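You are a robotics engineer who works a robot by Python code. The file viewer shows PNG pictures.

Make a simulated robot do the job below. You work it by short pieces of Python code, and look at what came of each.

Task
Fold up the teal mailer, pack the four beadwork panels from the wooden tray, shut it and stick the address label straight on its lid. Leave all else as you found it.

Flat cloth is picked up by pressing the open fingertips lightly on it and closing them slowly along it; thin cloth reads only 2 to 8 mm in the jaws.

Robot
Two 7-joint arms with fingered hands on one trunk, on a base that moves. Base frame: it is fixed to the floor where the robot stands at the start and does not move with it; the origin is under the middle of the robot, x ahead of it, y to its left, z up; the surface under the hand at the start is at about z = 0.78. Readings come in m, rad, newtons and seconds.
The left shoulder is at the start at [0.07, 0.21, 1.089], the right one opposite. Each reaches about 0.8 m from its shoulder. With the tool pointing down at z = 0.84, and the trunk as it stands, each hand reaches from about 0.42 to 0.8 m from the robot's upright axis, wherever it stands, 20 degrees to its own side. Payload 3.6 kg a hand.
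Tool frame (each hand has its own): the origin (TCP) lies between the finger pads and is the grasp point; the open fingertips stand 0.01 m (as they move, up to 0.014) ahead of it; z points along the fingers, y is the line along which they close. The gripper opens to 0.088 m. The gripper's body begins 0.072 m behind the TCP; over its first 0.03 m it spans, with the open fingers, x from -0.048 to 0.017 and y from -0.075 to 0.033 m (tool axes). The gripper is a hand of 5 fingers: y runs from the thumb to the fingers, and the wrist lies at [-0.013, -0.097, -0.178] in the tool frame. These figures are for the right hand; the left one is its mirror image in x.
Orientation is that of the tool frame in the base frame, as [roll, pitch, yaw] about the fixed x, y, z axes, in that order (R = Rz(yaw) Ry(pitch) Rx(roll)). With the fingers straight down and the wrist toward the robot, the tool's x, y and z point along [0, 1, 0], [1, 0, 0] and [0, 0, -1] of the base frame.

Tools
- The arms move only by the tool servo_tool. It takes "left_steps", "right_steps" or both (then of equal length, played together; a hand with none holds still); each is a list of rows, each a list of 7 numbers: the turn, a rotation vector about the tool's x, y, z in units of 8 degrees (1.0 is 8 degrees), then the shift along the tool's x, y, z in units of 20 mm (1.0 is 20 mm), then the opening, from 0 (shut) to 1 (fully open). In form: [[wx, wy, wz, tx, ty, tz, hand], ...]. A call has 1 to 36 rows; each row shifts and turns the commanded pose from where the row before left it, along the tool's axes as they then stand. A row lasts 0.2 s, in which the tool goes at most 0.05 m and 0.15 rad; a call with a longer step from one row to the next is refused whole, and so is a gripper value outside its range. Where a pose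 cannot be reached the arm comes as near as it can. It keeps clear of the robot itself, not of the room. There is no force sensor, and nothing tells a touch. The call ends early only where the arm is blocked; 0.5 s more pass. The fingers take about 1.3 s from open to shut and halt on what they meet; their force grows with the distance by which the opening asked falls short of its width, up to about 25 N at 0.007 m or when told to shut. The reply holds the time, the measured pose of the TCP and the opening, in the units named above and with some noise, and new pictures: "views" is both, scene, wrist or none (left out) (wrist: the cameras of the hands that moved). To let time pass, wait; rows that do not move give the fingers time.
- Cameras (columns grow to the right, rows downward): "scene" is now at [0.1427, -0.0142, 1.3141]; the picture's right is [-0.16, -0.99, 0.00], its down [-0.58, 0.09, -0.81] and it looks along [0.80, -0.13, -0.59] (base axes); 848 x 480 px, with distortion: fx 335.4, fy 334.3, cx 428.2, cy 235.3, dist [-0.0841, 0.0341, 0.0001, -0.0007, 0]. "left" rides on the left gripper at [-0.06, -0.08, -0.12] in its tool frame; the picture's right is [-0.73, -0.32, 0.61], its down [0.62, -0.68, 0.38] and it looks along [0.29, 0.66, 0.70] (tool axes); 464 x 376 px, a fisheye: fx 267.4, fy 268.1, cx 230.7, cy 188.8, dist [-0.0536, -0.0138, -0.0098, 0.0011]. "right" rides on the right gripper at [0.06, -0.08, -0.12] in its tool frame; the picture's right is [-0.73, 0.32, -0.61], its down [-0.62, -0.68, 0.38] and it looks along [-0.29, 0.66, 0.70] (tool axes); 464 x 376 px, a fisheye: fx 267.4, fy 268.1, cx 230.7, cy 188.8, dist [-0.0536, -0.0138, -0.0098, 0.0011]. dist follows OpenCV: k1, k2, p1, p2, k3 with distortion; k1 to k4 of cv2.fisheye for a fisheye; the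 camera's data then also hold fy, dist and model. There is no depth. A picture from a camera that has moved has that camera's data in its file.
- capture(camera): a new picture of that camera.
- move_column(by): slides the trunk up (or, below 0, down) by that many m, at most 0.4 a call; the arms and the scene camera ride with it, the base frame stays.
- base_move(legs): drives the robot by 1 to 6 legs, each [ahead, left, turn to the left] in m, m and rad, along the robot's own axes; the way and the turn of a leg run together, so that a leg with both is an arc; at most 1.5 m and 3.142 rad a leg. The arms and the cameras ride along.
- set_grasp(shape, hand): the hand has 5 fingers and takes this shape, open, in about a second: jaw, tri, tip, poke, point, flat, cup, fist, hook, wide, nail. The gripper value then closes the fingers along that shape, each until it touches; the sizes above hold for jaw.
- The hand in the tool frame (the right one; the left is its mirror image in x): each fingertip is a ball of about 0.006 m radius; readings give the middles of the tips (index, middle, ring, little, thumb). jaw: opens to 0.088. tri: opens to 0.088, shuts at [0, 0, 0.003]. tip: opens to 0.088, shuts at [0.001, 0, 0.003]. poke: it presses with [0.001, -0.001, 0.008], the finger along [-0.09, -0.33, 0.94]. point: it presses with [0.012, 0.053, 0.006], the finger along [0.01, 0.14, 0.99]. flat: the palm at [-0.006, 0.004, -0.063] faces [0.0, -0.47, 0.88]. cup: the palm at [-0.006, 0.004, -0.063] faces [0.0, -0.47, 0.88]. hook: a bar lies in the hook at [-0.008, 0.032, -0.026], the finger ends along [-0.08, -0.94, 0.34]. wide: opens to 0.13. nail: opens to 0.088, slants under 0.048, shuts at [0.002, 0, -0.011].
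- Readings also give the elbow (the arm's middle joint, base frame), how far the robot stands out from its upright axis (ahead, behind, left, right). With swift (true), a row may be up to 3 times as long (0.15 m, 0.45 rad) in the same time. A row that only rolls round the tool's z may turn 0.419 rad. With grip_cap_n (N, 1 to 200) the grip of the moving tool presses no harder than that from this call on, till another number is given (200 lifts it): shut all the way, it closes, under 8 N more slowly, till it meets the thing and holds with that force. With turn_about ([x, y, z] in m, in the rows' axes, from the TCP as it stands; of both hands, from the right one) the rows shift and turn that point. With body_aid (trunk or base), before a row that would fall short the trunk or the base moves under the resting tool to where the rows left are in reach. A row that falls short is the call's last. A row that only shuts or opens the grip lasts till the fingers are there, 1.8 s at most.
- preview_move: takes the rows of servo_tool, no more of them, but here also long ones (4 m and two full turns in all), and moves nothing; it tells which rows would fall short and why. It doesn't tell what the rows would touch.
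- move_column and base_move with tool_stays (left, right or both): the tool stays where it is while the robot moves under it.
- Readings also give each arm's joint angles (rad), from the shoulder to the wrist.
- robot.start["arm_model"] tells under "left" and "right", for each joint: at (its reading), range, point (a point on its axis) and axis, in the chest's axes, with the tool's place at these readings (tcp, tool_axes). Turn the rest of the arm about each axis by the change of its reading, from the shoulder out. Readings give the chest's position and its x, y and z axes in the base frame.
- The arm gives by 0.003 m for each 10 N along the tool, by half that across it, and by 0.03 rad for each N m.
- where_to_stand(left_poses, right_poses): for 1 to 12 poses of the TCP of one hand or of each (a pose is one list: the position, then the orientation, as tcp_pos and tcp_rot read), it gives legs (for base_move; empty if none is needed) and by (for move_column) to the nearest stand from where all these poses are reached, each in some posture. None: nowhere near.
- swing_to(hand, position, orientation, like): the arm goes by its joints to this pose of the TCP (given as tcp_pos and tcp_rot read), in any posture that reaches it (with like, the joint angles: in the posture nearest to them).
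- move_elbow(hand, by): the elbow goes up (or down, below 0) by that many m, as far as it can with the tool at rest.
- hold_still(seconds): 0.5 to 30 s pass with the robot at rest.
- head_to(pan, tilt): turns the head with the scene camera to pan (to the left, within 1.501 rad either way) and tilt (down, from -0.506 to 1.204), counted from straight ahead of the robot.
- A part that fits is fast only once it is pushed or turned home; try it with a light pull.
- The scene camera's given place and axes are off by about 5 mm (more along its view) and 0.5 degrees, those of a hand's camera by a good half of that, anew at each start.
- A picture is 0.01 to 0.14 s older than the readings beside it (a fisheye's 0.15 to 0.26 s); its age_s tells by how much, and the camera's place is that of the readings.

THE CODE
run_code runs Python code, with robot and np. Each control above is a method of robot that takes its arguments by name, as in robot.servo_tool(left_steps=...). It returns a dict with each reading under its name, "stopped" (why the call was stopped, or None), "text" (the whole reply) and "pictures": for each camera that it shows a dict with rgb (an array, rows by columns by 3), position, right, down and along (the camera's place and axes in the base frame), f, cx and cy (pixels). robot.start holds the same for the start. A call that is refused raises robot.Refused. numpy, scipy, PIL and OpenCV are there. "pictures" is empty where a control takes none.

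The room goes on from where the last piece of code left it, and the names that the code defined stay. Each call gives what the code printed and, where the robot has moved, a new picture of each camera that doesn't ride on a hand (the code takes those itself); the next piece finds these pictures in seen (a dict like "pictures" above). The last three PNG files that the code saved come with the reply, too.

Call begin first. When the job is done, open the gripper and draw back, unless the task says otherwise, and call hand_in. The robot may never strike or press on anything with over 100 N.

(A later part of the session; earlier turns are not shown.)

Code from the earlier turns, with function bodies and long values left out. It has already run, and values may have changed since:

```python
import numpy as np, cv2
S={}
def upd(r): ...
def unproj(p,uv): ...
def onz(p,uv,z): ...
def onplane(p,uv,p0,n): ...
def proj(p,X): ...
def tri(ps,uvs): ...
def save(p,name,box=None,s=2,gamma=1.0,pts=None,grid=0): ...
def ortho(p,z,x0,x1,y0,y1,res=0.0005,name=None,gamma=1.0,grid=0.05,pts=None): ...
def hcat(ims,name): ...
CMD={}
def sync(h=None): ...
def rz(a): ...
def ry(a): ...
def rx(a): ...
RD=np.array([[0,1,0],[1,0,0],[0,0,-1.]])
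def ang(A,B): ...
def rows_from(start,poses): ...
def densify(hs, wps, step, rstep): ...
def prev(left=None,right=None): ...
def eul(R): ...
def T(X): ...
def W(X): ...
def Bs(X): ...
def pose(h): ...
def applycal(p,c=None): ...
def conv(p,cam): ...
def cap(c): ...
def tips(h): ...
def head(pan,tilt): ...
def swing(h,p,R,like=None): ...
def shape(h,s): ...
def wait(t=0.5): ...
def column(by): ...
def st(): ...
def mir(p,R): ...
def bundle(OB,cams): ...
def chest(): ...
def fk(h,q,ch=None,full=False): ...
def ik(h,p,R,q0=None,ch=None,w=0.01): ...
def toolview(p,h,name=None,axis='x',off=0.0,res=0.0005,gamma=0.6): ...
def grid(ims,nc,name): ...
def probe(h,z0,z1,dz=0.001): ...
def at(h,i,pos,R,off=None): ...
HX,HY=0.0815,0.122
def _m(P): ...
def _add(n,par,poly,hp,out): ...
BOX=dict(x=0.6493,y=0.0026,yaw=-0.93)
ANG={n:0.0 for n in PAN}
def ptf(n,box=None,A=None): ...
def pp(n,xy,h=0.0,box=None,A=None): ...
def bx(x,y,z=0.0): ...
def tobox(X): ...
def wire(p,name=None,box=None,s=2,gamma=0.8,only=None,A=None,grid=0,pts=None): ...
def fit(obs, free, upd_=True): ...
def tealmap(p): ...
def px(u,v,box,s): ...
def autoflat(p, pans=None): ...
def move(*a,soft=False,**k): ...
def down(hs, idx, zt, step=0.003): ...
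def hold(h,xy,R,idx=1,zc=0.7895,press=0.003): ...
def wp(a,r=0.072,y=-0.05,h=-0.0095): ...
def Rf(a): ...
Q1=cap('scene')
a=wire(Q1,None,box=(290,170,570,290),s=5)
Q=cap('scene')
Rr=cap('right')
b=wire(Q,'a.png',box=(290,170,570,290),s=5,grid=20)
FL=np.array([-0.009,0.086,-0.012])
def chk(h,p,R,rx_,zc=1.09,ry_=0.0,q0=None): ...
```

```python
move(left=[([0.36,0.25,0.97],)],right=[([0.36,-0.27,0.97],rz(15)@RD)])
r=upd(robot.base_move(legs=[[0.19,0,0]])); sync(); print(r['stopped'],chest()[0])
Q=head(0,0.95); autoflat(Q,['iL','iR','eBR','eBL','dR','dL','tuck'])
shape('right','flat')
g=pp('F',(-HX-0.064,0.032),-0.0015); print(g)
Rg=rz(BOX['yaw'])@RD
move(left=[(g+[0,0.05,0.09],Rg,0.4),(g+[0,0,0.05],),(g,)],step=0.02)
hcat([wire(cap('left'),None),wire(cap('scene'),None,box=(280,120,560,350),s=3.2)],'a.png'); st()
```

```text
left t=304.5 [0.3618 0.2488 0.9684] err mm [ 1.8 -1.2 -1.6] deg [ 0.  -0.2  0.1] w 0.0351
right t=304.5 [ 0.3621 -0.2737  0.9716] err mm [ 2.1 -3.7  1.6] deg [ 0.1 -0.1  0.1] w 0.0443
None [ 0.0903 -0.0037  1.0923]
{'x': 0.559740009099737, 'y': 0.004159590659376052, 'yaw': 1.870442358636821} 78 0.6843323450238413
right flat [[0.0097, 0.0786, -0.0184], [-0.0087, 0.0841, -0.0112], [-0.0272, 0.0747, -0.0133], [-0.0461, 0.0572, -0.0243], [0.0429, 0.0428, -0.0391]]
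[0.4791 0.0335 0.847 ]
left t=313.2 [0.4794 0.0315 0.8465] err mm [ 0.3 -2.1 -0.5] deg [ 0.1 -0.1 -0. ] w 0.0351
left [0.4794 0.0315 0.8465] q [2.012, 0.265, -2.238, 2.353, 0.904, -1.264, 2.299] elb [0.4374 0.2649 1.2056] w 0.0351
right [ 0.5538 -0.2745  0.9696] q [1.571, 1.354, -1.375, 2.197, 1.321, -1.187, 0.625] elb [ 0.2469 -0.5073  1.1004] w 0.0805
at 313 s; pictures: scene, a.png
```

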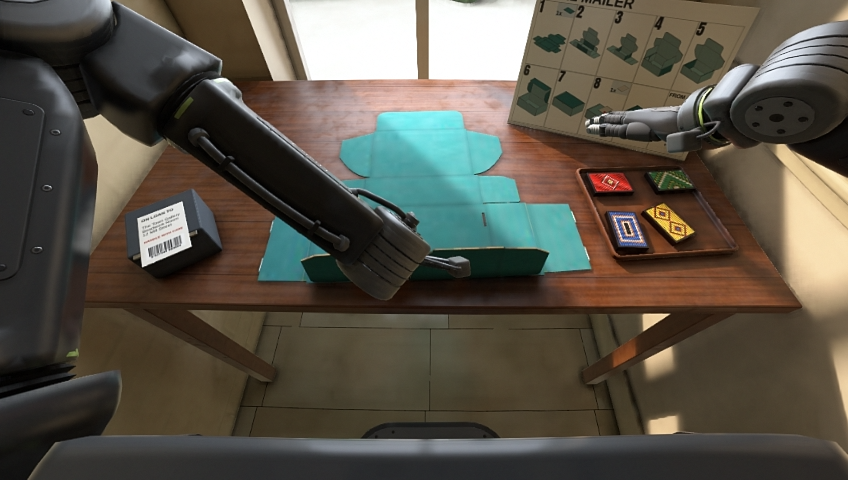

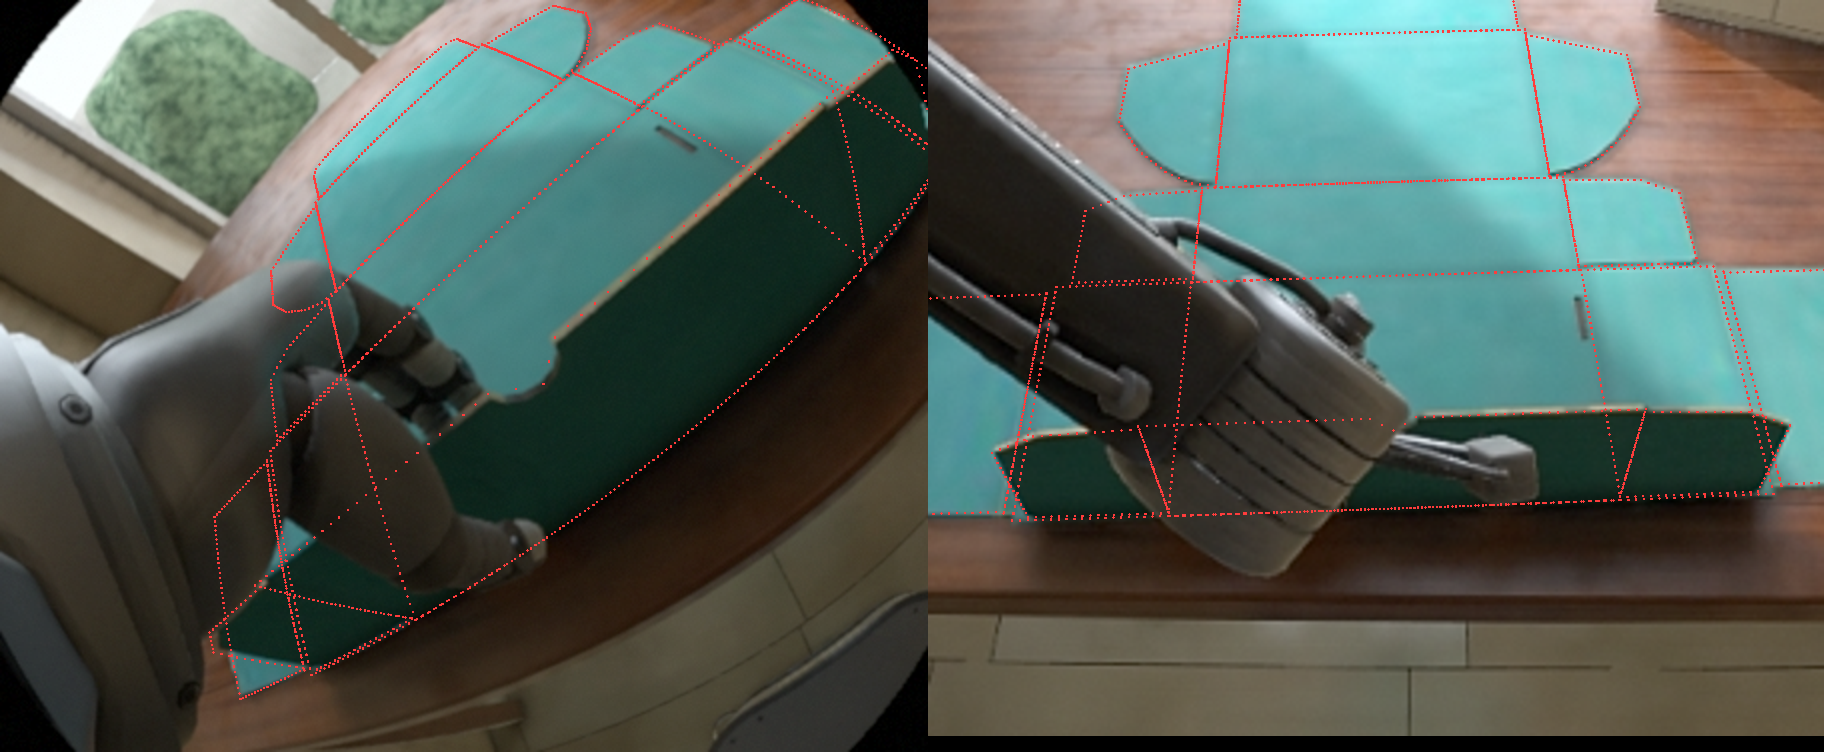

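```python
move(left=[(None,None,0.0)],grip_cap_n=12); print(S['left_fingertips'])
g0=CMD['left'][0].copy()
move(left=[(g0+[0.003,0,0.05],),(g0+[0.012,0,0.13],)],step=0.01)
Rr0=rz(55)@ry(-5)@RD
move(right=[(np.array([0.80,-0.26,0.92])-Rr0@FL,Rr0)],step=0.02)
Q=cap('scene'); Rr=cap('right')
hcat([wire(Rr,None,only=['base','lid','dR']),save(cap('left'),None)],'a.png'); st()
```

```text
left t=315.5 [0.4795 0.0315 0.8465] err mm [ 0.4 -2.1 -0.5] deg [ 0.1 -0.  -0.3] w 0.0002
[[-0.0049, 0.002, 0.003], [0.0095, 0.0032, 0.0028], [0.0243, 0.003, 0.0012], [0.0356, 0.0017, -0.0103], [0.0006, -0.0075, 0.0022]]
left t=319.0 [0.4923 0.0338 0.9757] err mm [ 1.2  0.3 -1.3] deg [ 0.  -0.  -0.2] w 0.0002
right t=322.4 [ 0.7454 -0.3232  0.9006] err mm [1.3 1.  0. ] deg [-0.1  0.  -0.2] w 0.0805
left [0.4926 0.0338 0.9757] q [2.349, 0.401, -2.065, 2.33, 1.351, -1.19, 1.972] elb [0.3769 0.3023 1.2925] w 0.0002
right [ 0.7454 -0.3232  0.9006] q [1.393, 0.752, -1.255, 0.829, 1.95, -1.19, -1.019] elb [ 0.3929 -0.4034  1.0647] w 0.0805
at 323 s; pictures: scene, a.png
```

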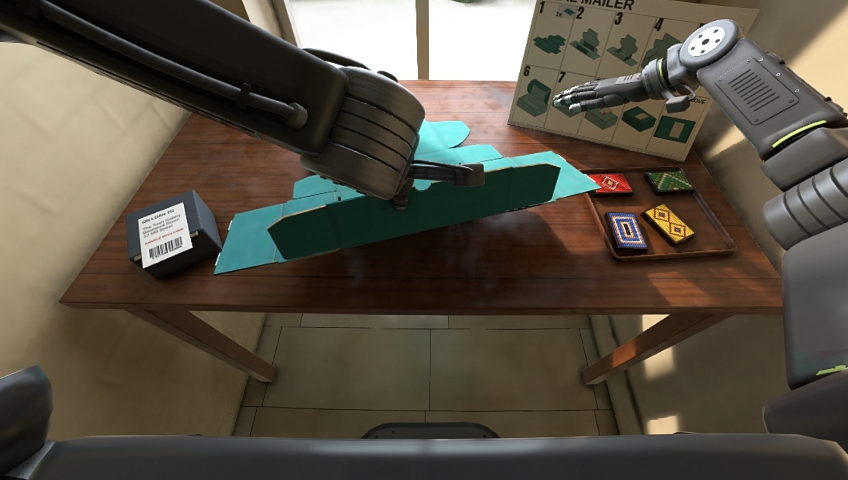

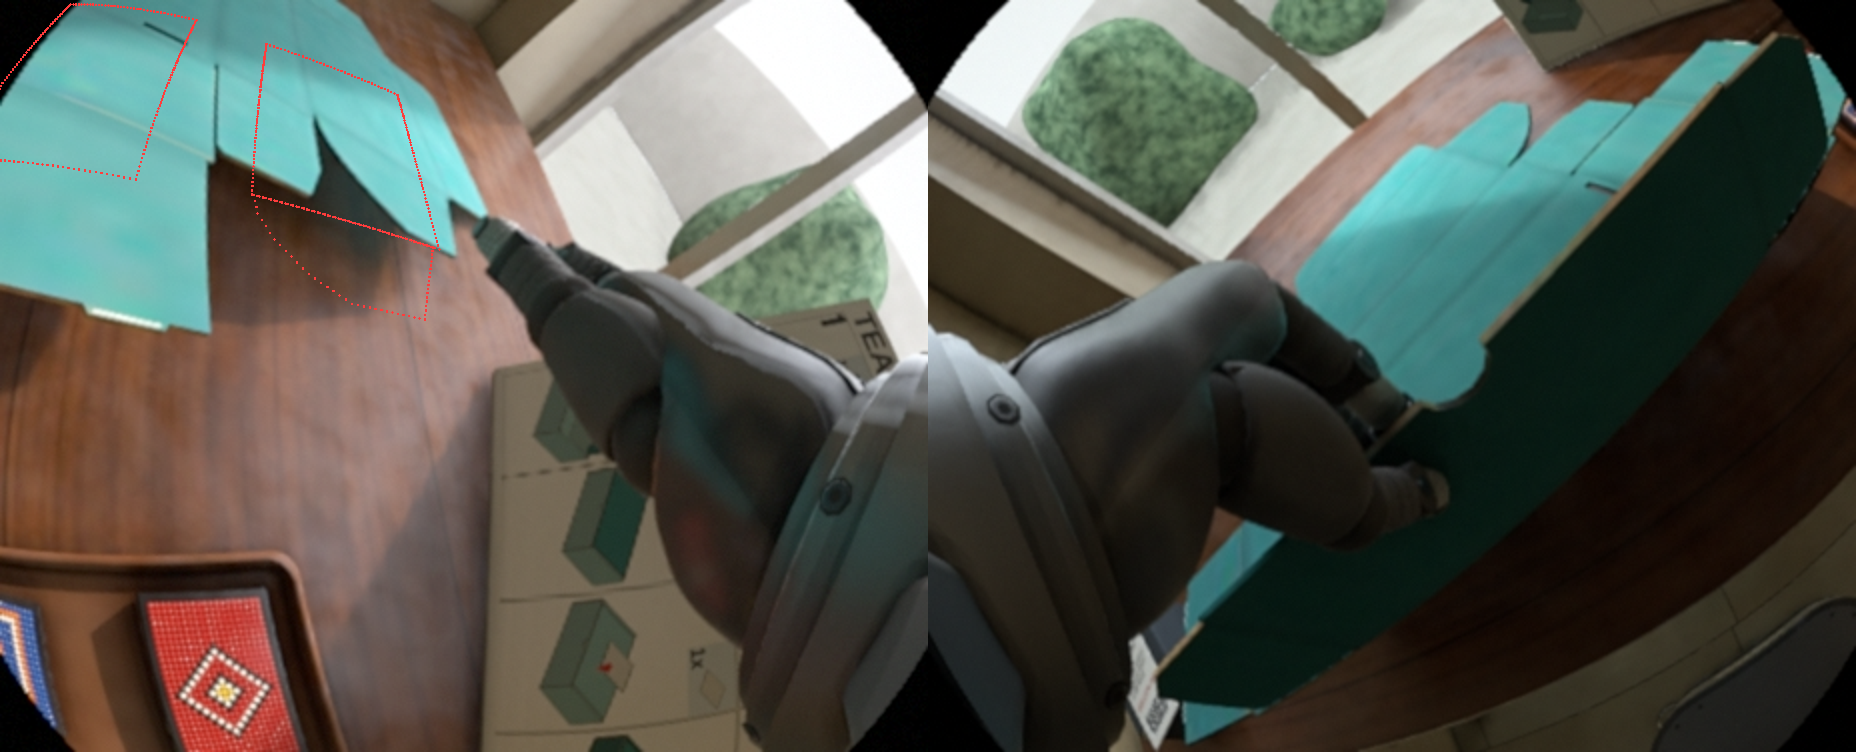

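```python
move(left=[(None,rz(-13)@CMD['left'][1])],rstep=0.03)
Q=cap('scene'); Rr=cap('right')
save(Rr,'a.png',s=3,grid=20); save(Q,'b.png',box=(330,80,660,280),s=5,grid=20)
```

```text
left t=324.5 [0.4916 0.0347 0.9762] err mm [ 0.5  1.2 -0.8] deg [0.2 0.1 0.1] w 0.0002
at 325 s; pictures: scene, a.png, b.png
```

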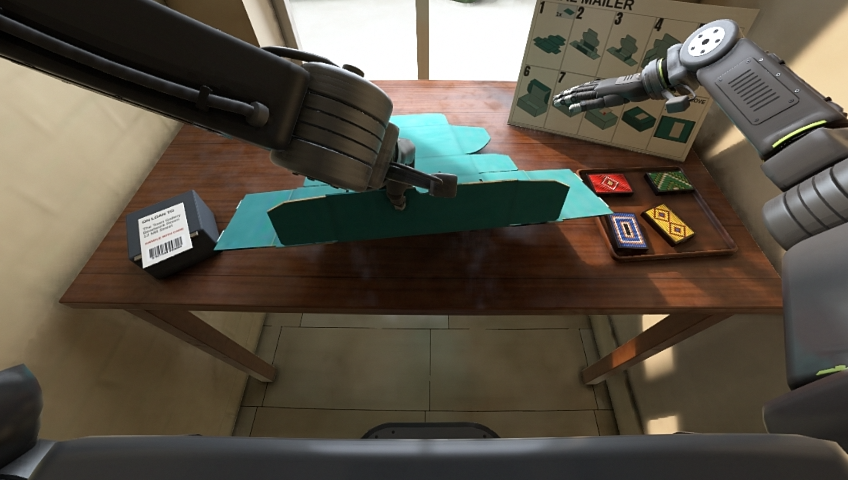

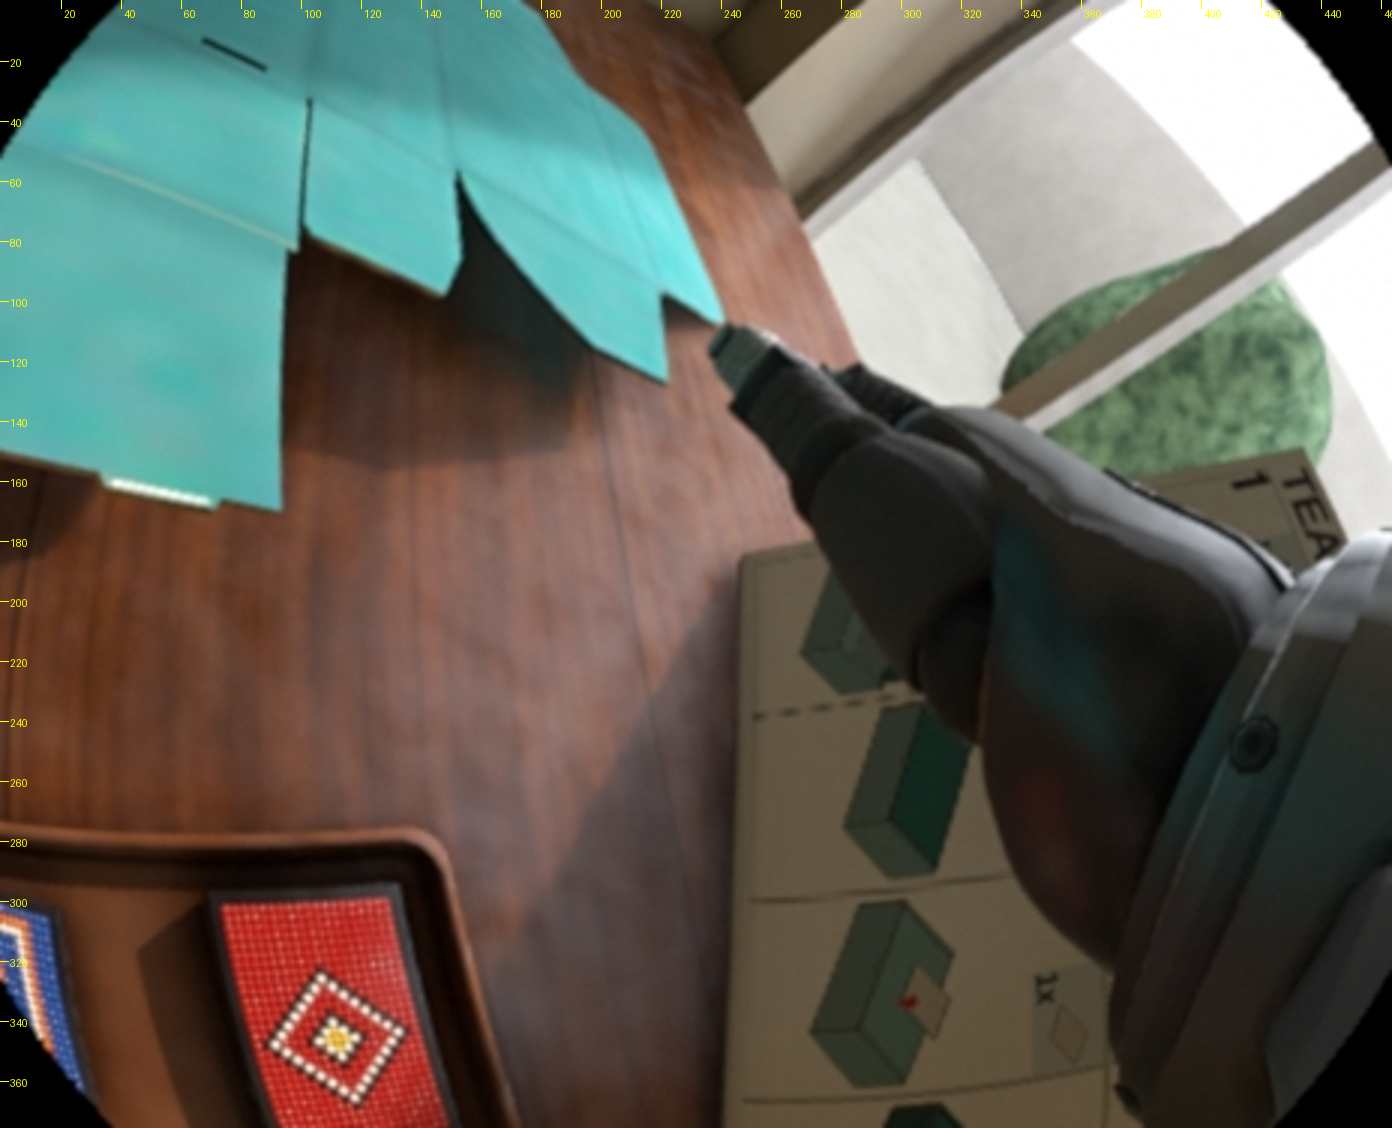

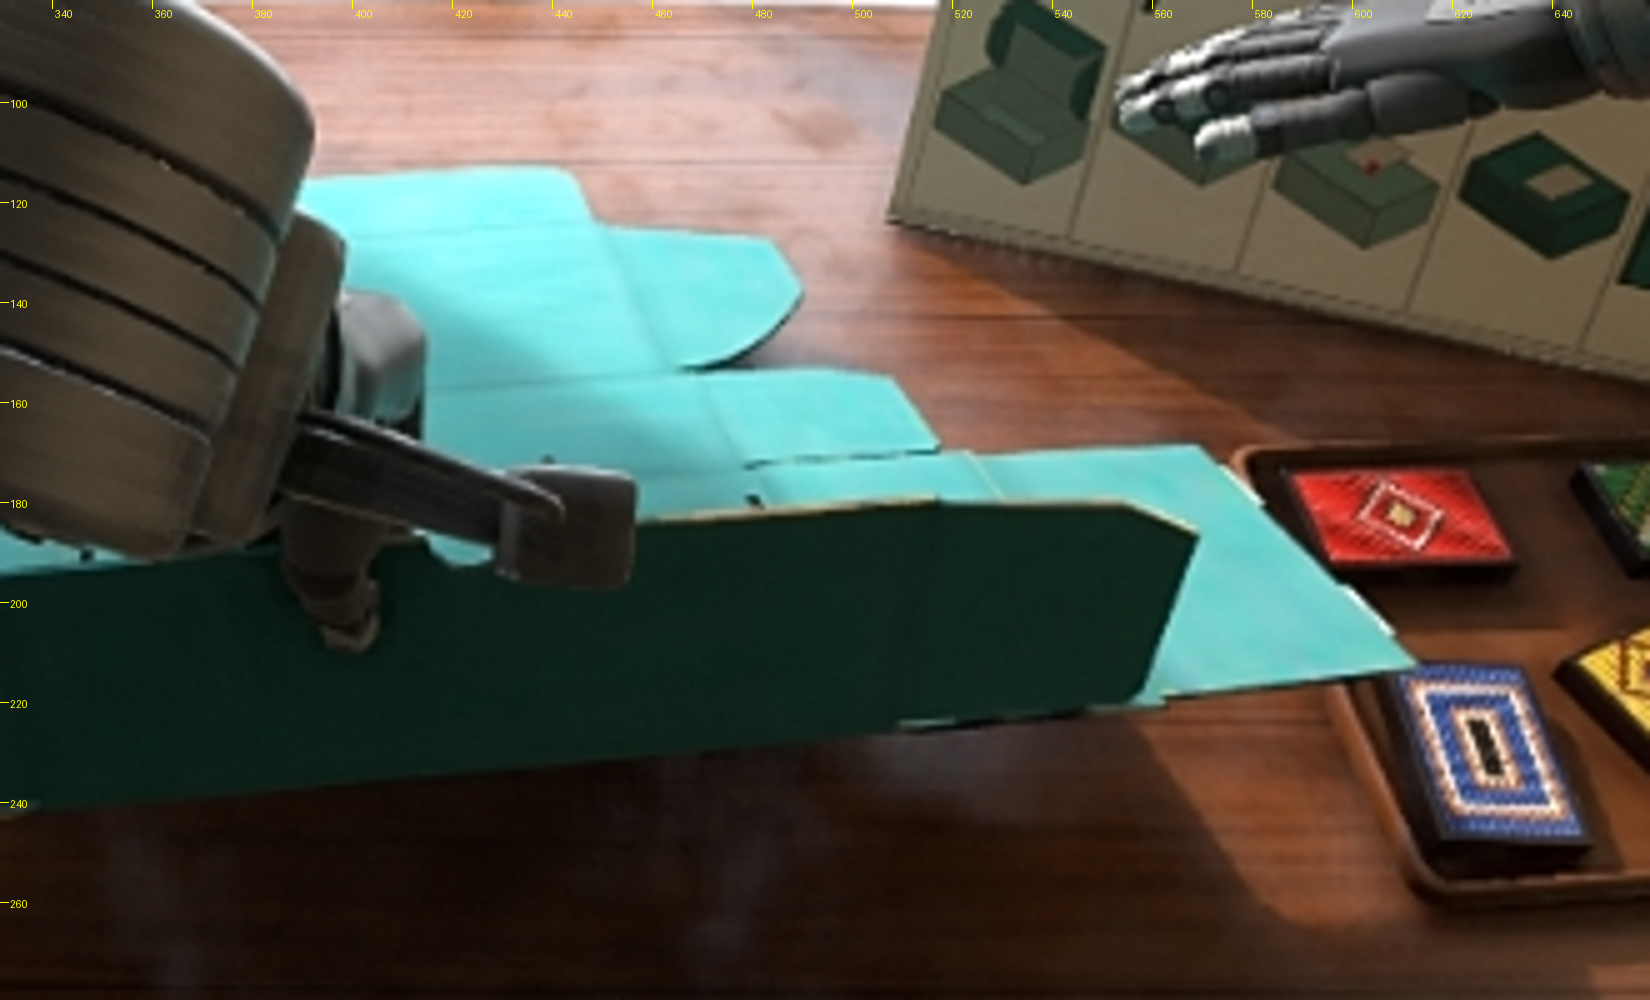

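```python
for n,a,b in [('dust near',(803,291),(594,347)),('dust far',(769,239),(668,382)),('notch',(676,370),(458,170)),('ear',(893,378),(446,296)),('side back',(1199,446),(283,511))]:
    print(n,*tri([Q,Rr],[px(*a,(330,80),5),px(*b,(0,0),3)]))
```

```text
dust near [ 0.8079 -0.1412  0.8226] [0.0013835373082366146, 0.0013835373082362764]
dust far [ 0.8595 -0.1332  0.811 ] [0.0009782777535008416, 0.0009782777535007894]
notch [ 0.7351 -0.0783  0.8402] [0.0009912373019933427, 0.0009912373019932163]
ear [ 0.728  -0.1651  0.8436] [0.0019694214342168624, 0.001969421434216876]
side back [ 0.6742 -0.2704  0.86  ] [0.0038443032809114333, 0.0038443032809117703]
at 325 s; pictures: none, as the robot has not moved
```

```python
move(left=[([0.465,0.025,0.955],rz(-9)@CMD['left'][1])],step=0.006,rstep=0.03)
Rr0=rz(65)@ry(-2)@RD
move(right=[(np.array([0.775,-0.25,0.85])-Rr0@FL,Rr0)],step=0.02)
Q=cap('scene'); Rr=cap('right')
save(Rr,'a.png',s=3,grid=20); save(Q,'b.png',box=(330,80,660,280),s=5,grid=20); st()
```

```text
left t=326.2 [0.4648 0.0254 0.9533] err mm [-0.2  0.4 -1.7] deg [-0.2  0.1  0.1] w 0.0002
right t=327.5 [ 0.7319 -0.3206  0.8342] err mm [ 1.2  3.1 -0.8] deg [ 0.  -0.1 -0.2] w 0.0805
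left [0.4651 0.0255 0.9533] q [2.297, 0.51, -2.063, 2.445, 1.194, -1.028, 1.726] elb [0.3764 0.3306 1.2668] w 0.0002
right [ 0.7319 -0.3206  0.8342] q [1.307, 0.67, -1.218, 0.677, 1.948, -1.276, -1.278] elb [ 0.4074 -0.3856  1.0334] w 0.0805
at 327 s; pictures: scene, a.png, b.png
```

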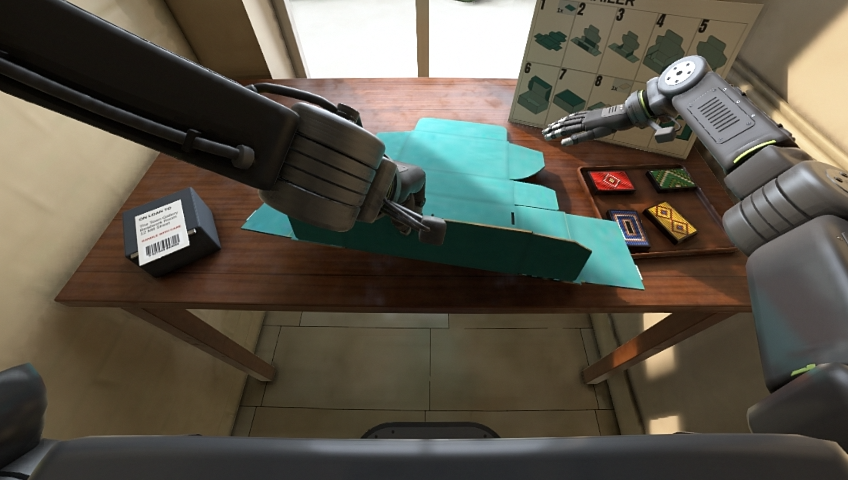

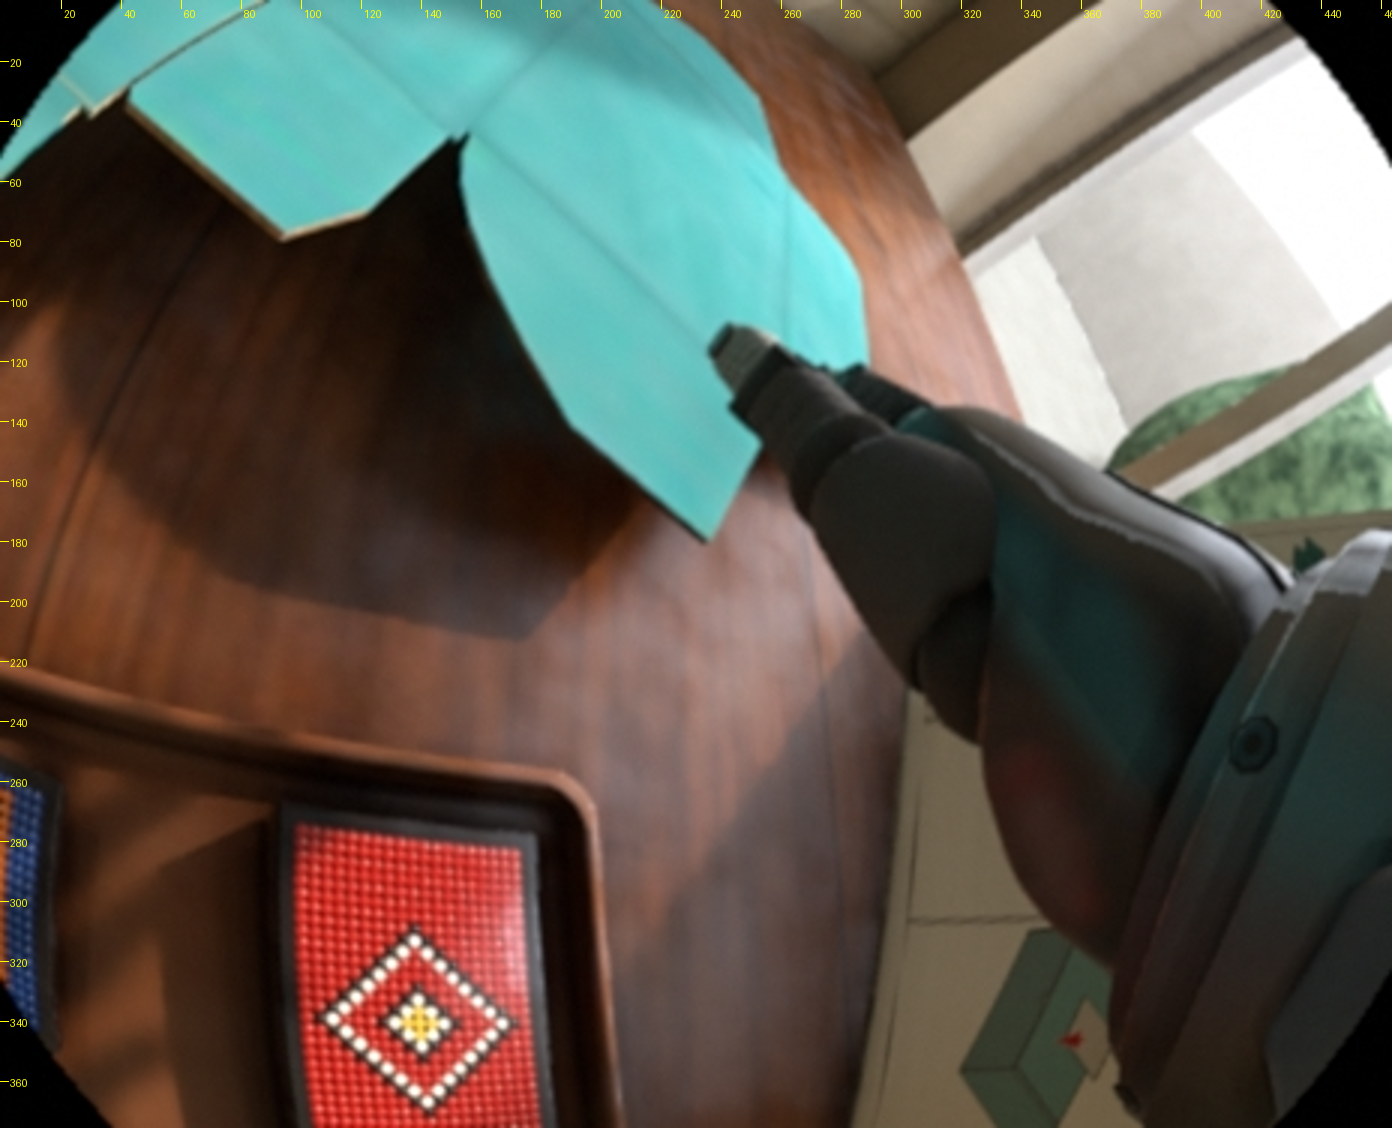

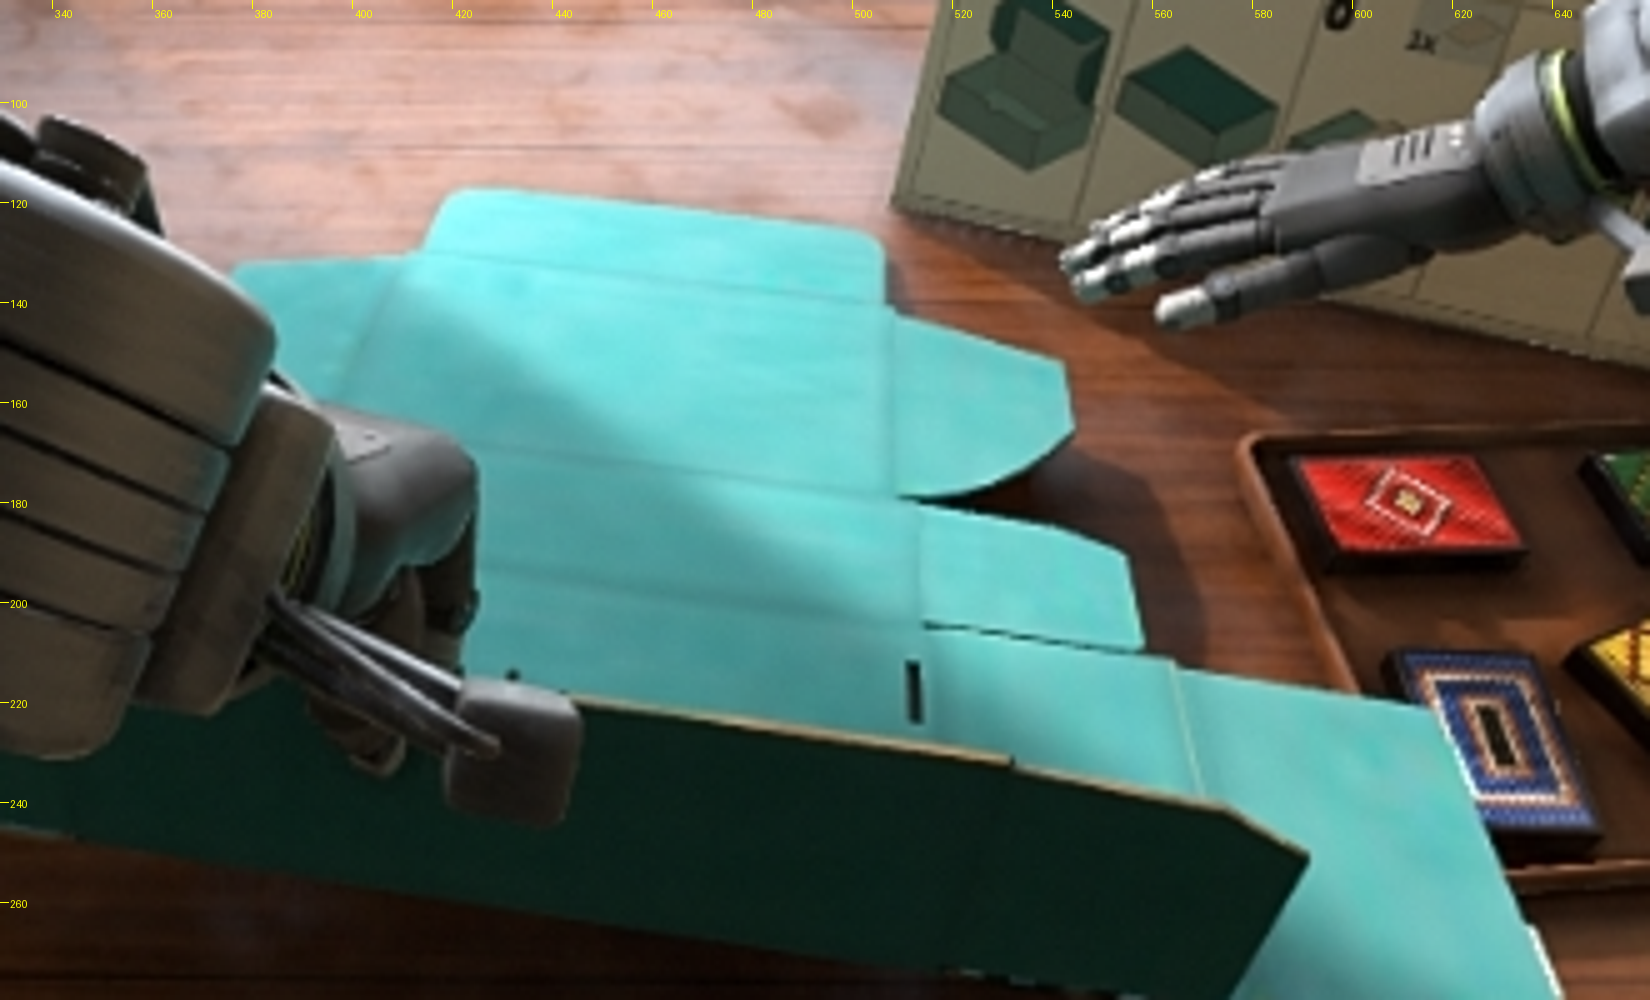

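```python
for n,a,b in [('dust near',(1074,430),(570,426)),('dust far',(1062,363),(710,542)),('notch',(895,497),(468,131)),('ear',(1128,552),(284,235))]:
    print(n,*tri([Q,Rr],[px(*a,(330,80),5),px(*b,(0,0),3)]))
print('side',onz(Q,[px(1437,710,(330,80),5)],0.845),'tray',onz(Q,[px(1240,445,(330,80),5),[610,256]],0.795))
```

```text
dust near [ 0.718  -0.2436  0.8143] [0.00010829285548015975, 0.00010829285548029656]
dust far [ 0.7724 -0.2531  0.8028] [0.00017526063780161076, 0.00017526063780170888]
notch [ 0.6661 -0.1587  0.8278] [0.00016686272390464734, 0.00016686272390506785]
ear [ 0.6324 -0.2406  0.8335] [2.1024293846652903e-05, 2.1024293846993535e-05]
side [[ 0.549  -0.3268  0.845 ]] tray [[ 0.7301 -0.3242  0.795 ]
 [ 0.5102 -0.3246  0.795 ]]
at 327 s; pictures: none, as the robot has not moved
```

```python
move(left=[([0.495,0.06,0.96],rz(2)@CMD['left'][1])],step=0.006,rstep=0.03)
Q=cap('scene'); Rr=cap('right')
hcat([save(Rr,None,box=(0,0,300,250),s=3,grid=20),save(Q,None,box=(420,100,640,280),s=4,grid=20)],'a.png')
```

```text
left t=329.5 [0.4953 0.0594 0.9595] err mm [ 0.3 -0.6 -0.5] deg [ 0.2 -0.2 -0. ] w 0.0002
at 329 s; pictures: scene, a.png
```

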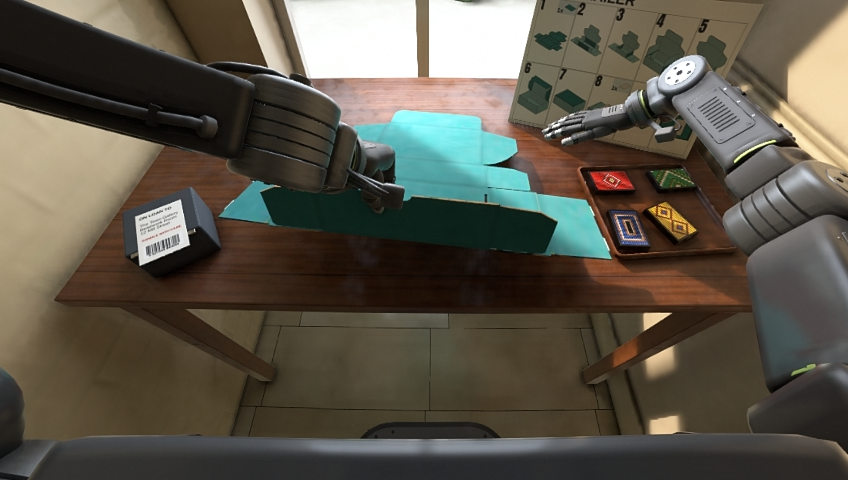

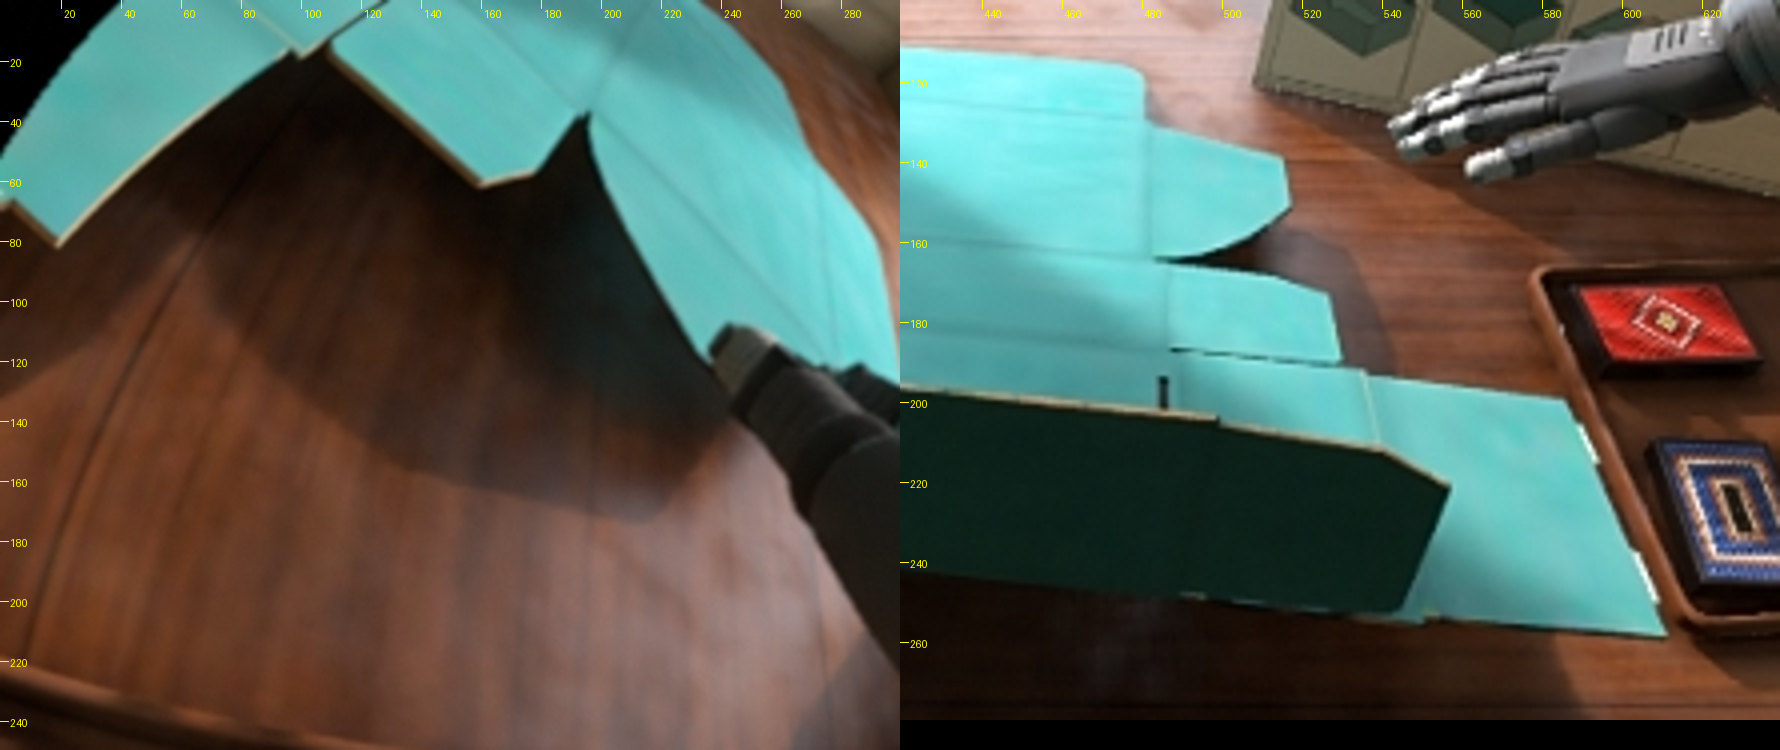

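```python
print(onz(Q,[px(1291-900,207,(420,100),4)],0.816),onz(Q,[px(1155-900,258,(420,100),4)],0.83))
Rr0=rz(68)@ry(-3)@RD
def ft(pos,R): return (np.array(pos,float)-R@FL,R)
move(right=[ft([0.745,-0.235,0.82],Rr0),ft([0.745,-0.225,0.794],Rr0),ft([0.772,-0.15,0.794],Rr0)],step=0.01)
a=save(cap('scene'),None,box=(300,80,700,330),s=3)
move(left=[([0.488,0.06,0.90],)],right=[ft([0.785,-0.11,0.795],Rr0)],step=0.006)
move(left=[([0.482,0.06,0.849],)],step=0.006)
b=save(cap('scene'),None,box=(300,80,700,330),s=3); grid([a,b],1,'a.png')
```

```text
[[ 0.7597 -0.1935  0.816 ]] [[ 0.7053 -0.1134  0.83  ]]
right t=333.1 [ 0.7308 -0.2247  0.7785] err mm [-0.9  1.   1. ] deg [ 0.1 -0.1  0.1] w 0.0805
left t=335.9 [0.4868 0.0615 0.8976] err mm [-1.2  1.5 -2.4] deg [ 0.2 -0.1  0.3] w 0.0002
right t=335.9 [ 0.7435 -0.1847  0.7794] err mm [-1.2  0.9  0.9] deg [ 0.3  0.  -0.2] w 0.0805
left t=338.7 [0.4832 0.0617 0.8464] err mm [ 1.2  1.7 -2.6] deg [ 0.3 -0.1  0.1] w 0.0002
at 339 s; pictures: scene, a.png
```

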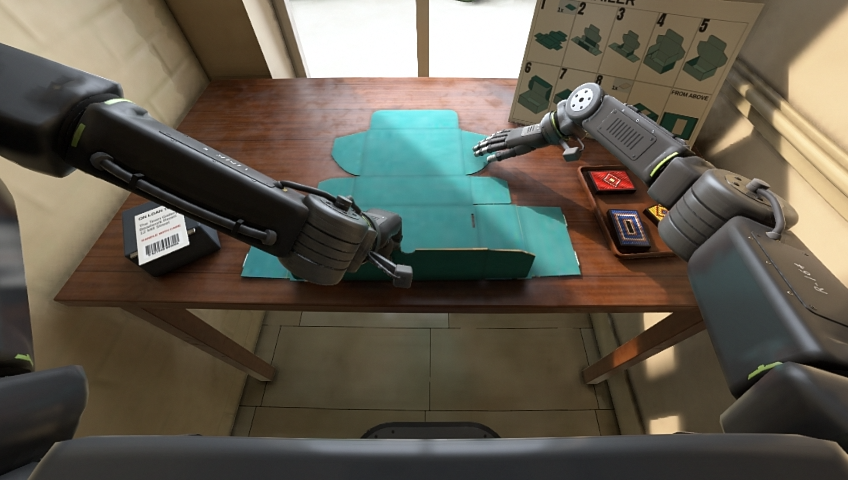

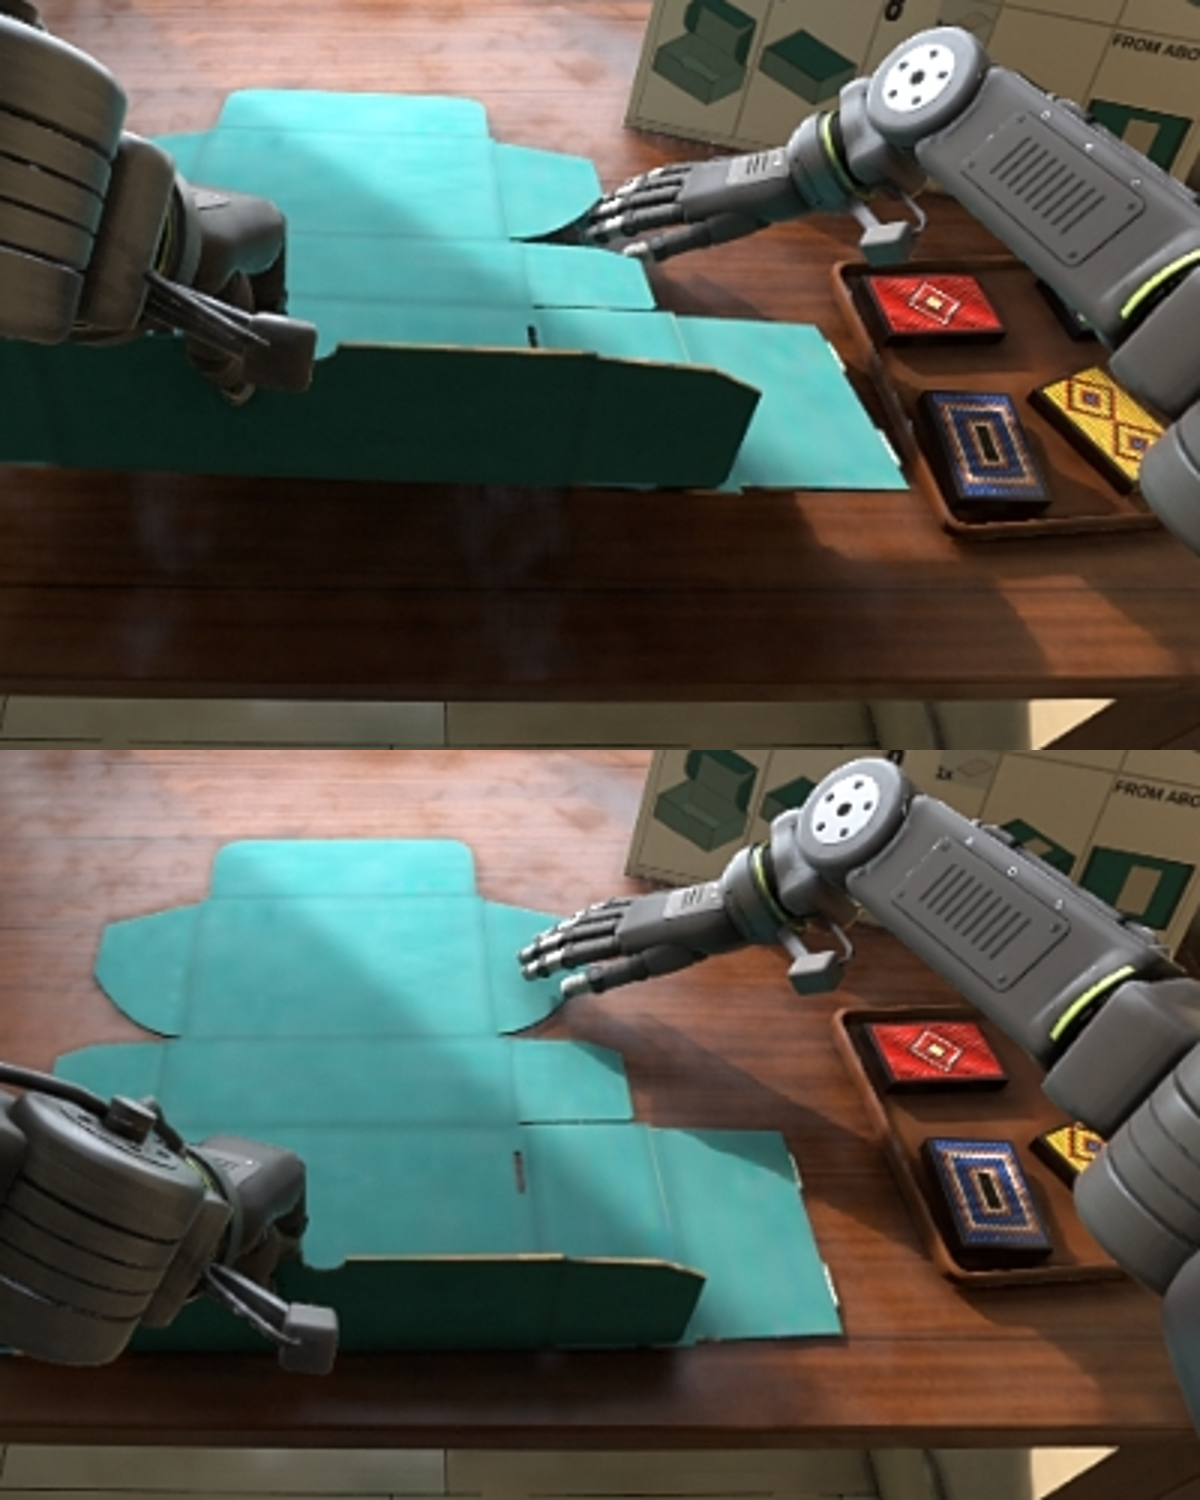

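```python
Rr0=rz(72)@ry(-20)@RD
move(right=[ft([0.77,-0.16,0.83],rz(68)@ry(-3)@RD),ft([0.76,-0.25,0.86],rz(68)@ry(-10)@RD)],step=0.015)
move(left=[([0.485,0.06,0.90],),([0.485,0.065,0.985],rz(-3)@CMD['left'][1])],step=0.008,rstep=0.03)
Q=cap('scene'); Rr=cap('right')
hcat([save(Rr,None,box=(0,0,300,330),s=3,grid=20),save(Q,None,box=(420,100,640,280),s=4,grid=20)],'a.png'); st()
```

```text
right t=341.7 [ 0.7214 -0.3224  0.8347] err mm [0.7 0.8 1.5] deg [ 0.  -0.   0.2] w 0.0805
left t=345.9 [0.4848 0.0628 0.984 ] err mm [-0.2 -2.2 -1. ] deg [ 0.1 -0.3  0.1] w 0.0002
left [0.4848 0.0628 0.984 ] q [2.363, 0.695, -2.08, 2.421, 1.311, -1.0, 1.457] elb [0.3449 0.3848 1.2575] w 0.0002
right [ 0.7209 -0.3221  0.8346] q [1.244, 0.714, -1.145, 0.693, 2.063, -1.302, -1.401] elb [ 0.3951 -0.3953  1.0216] w 0.0805
at 346 s; pictures: scene, a.png
```

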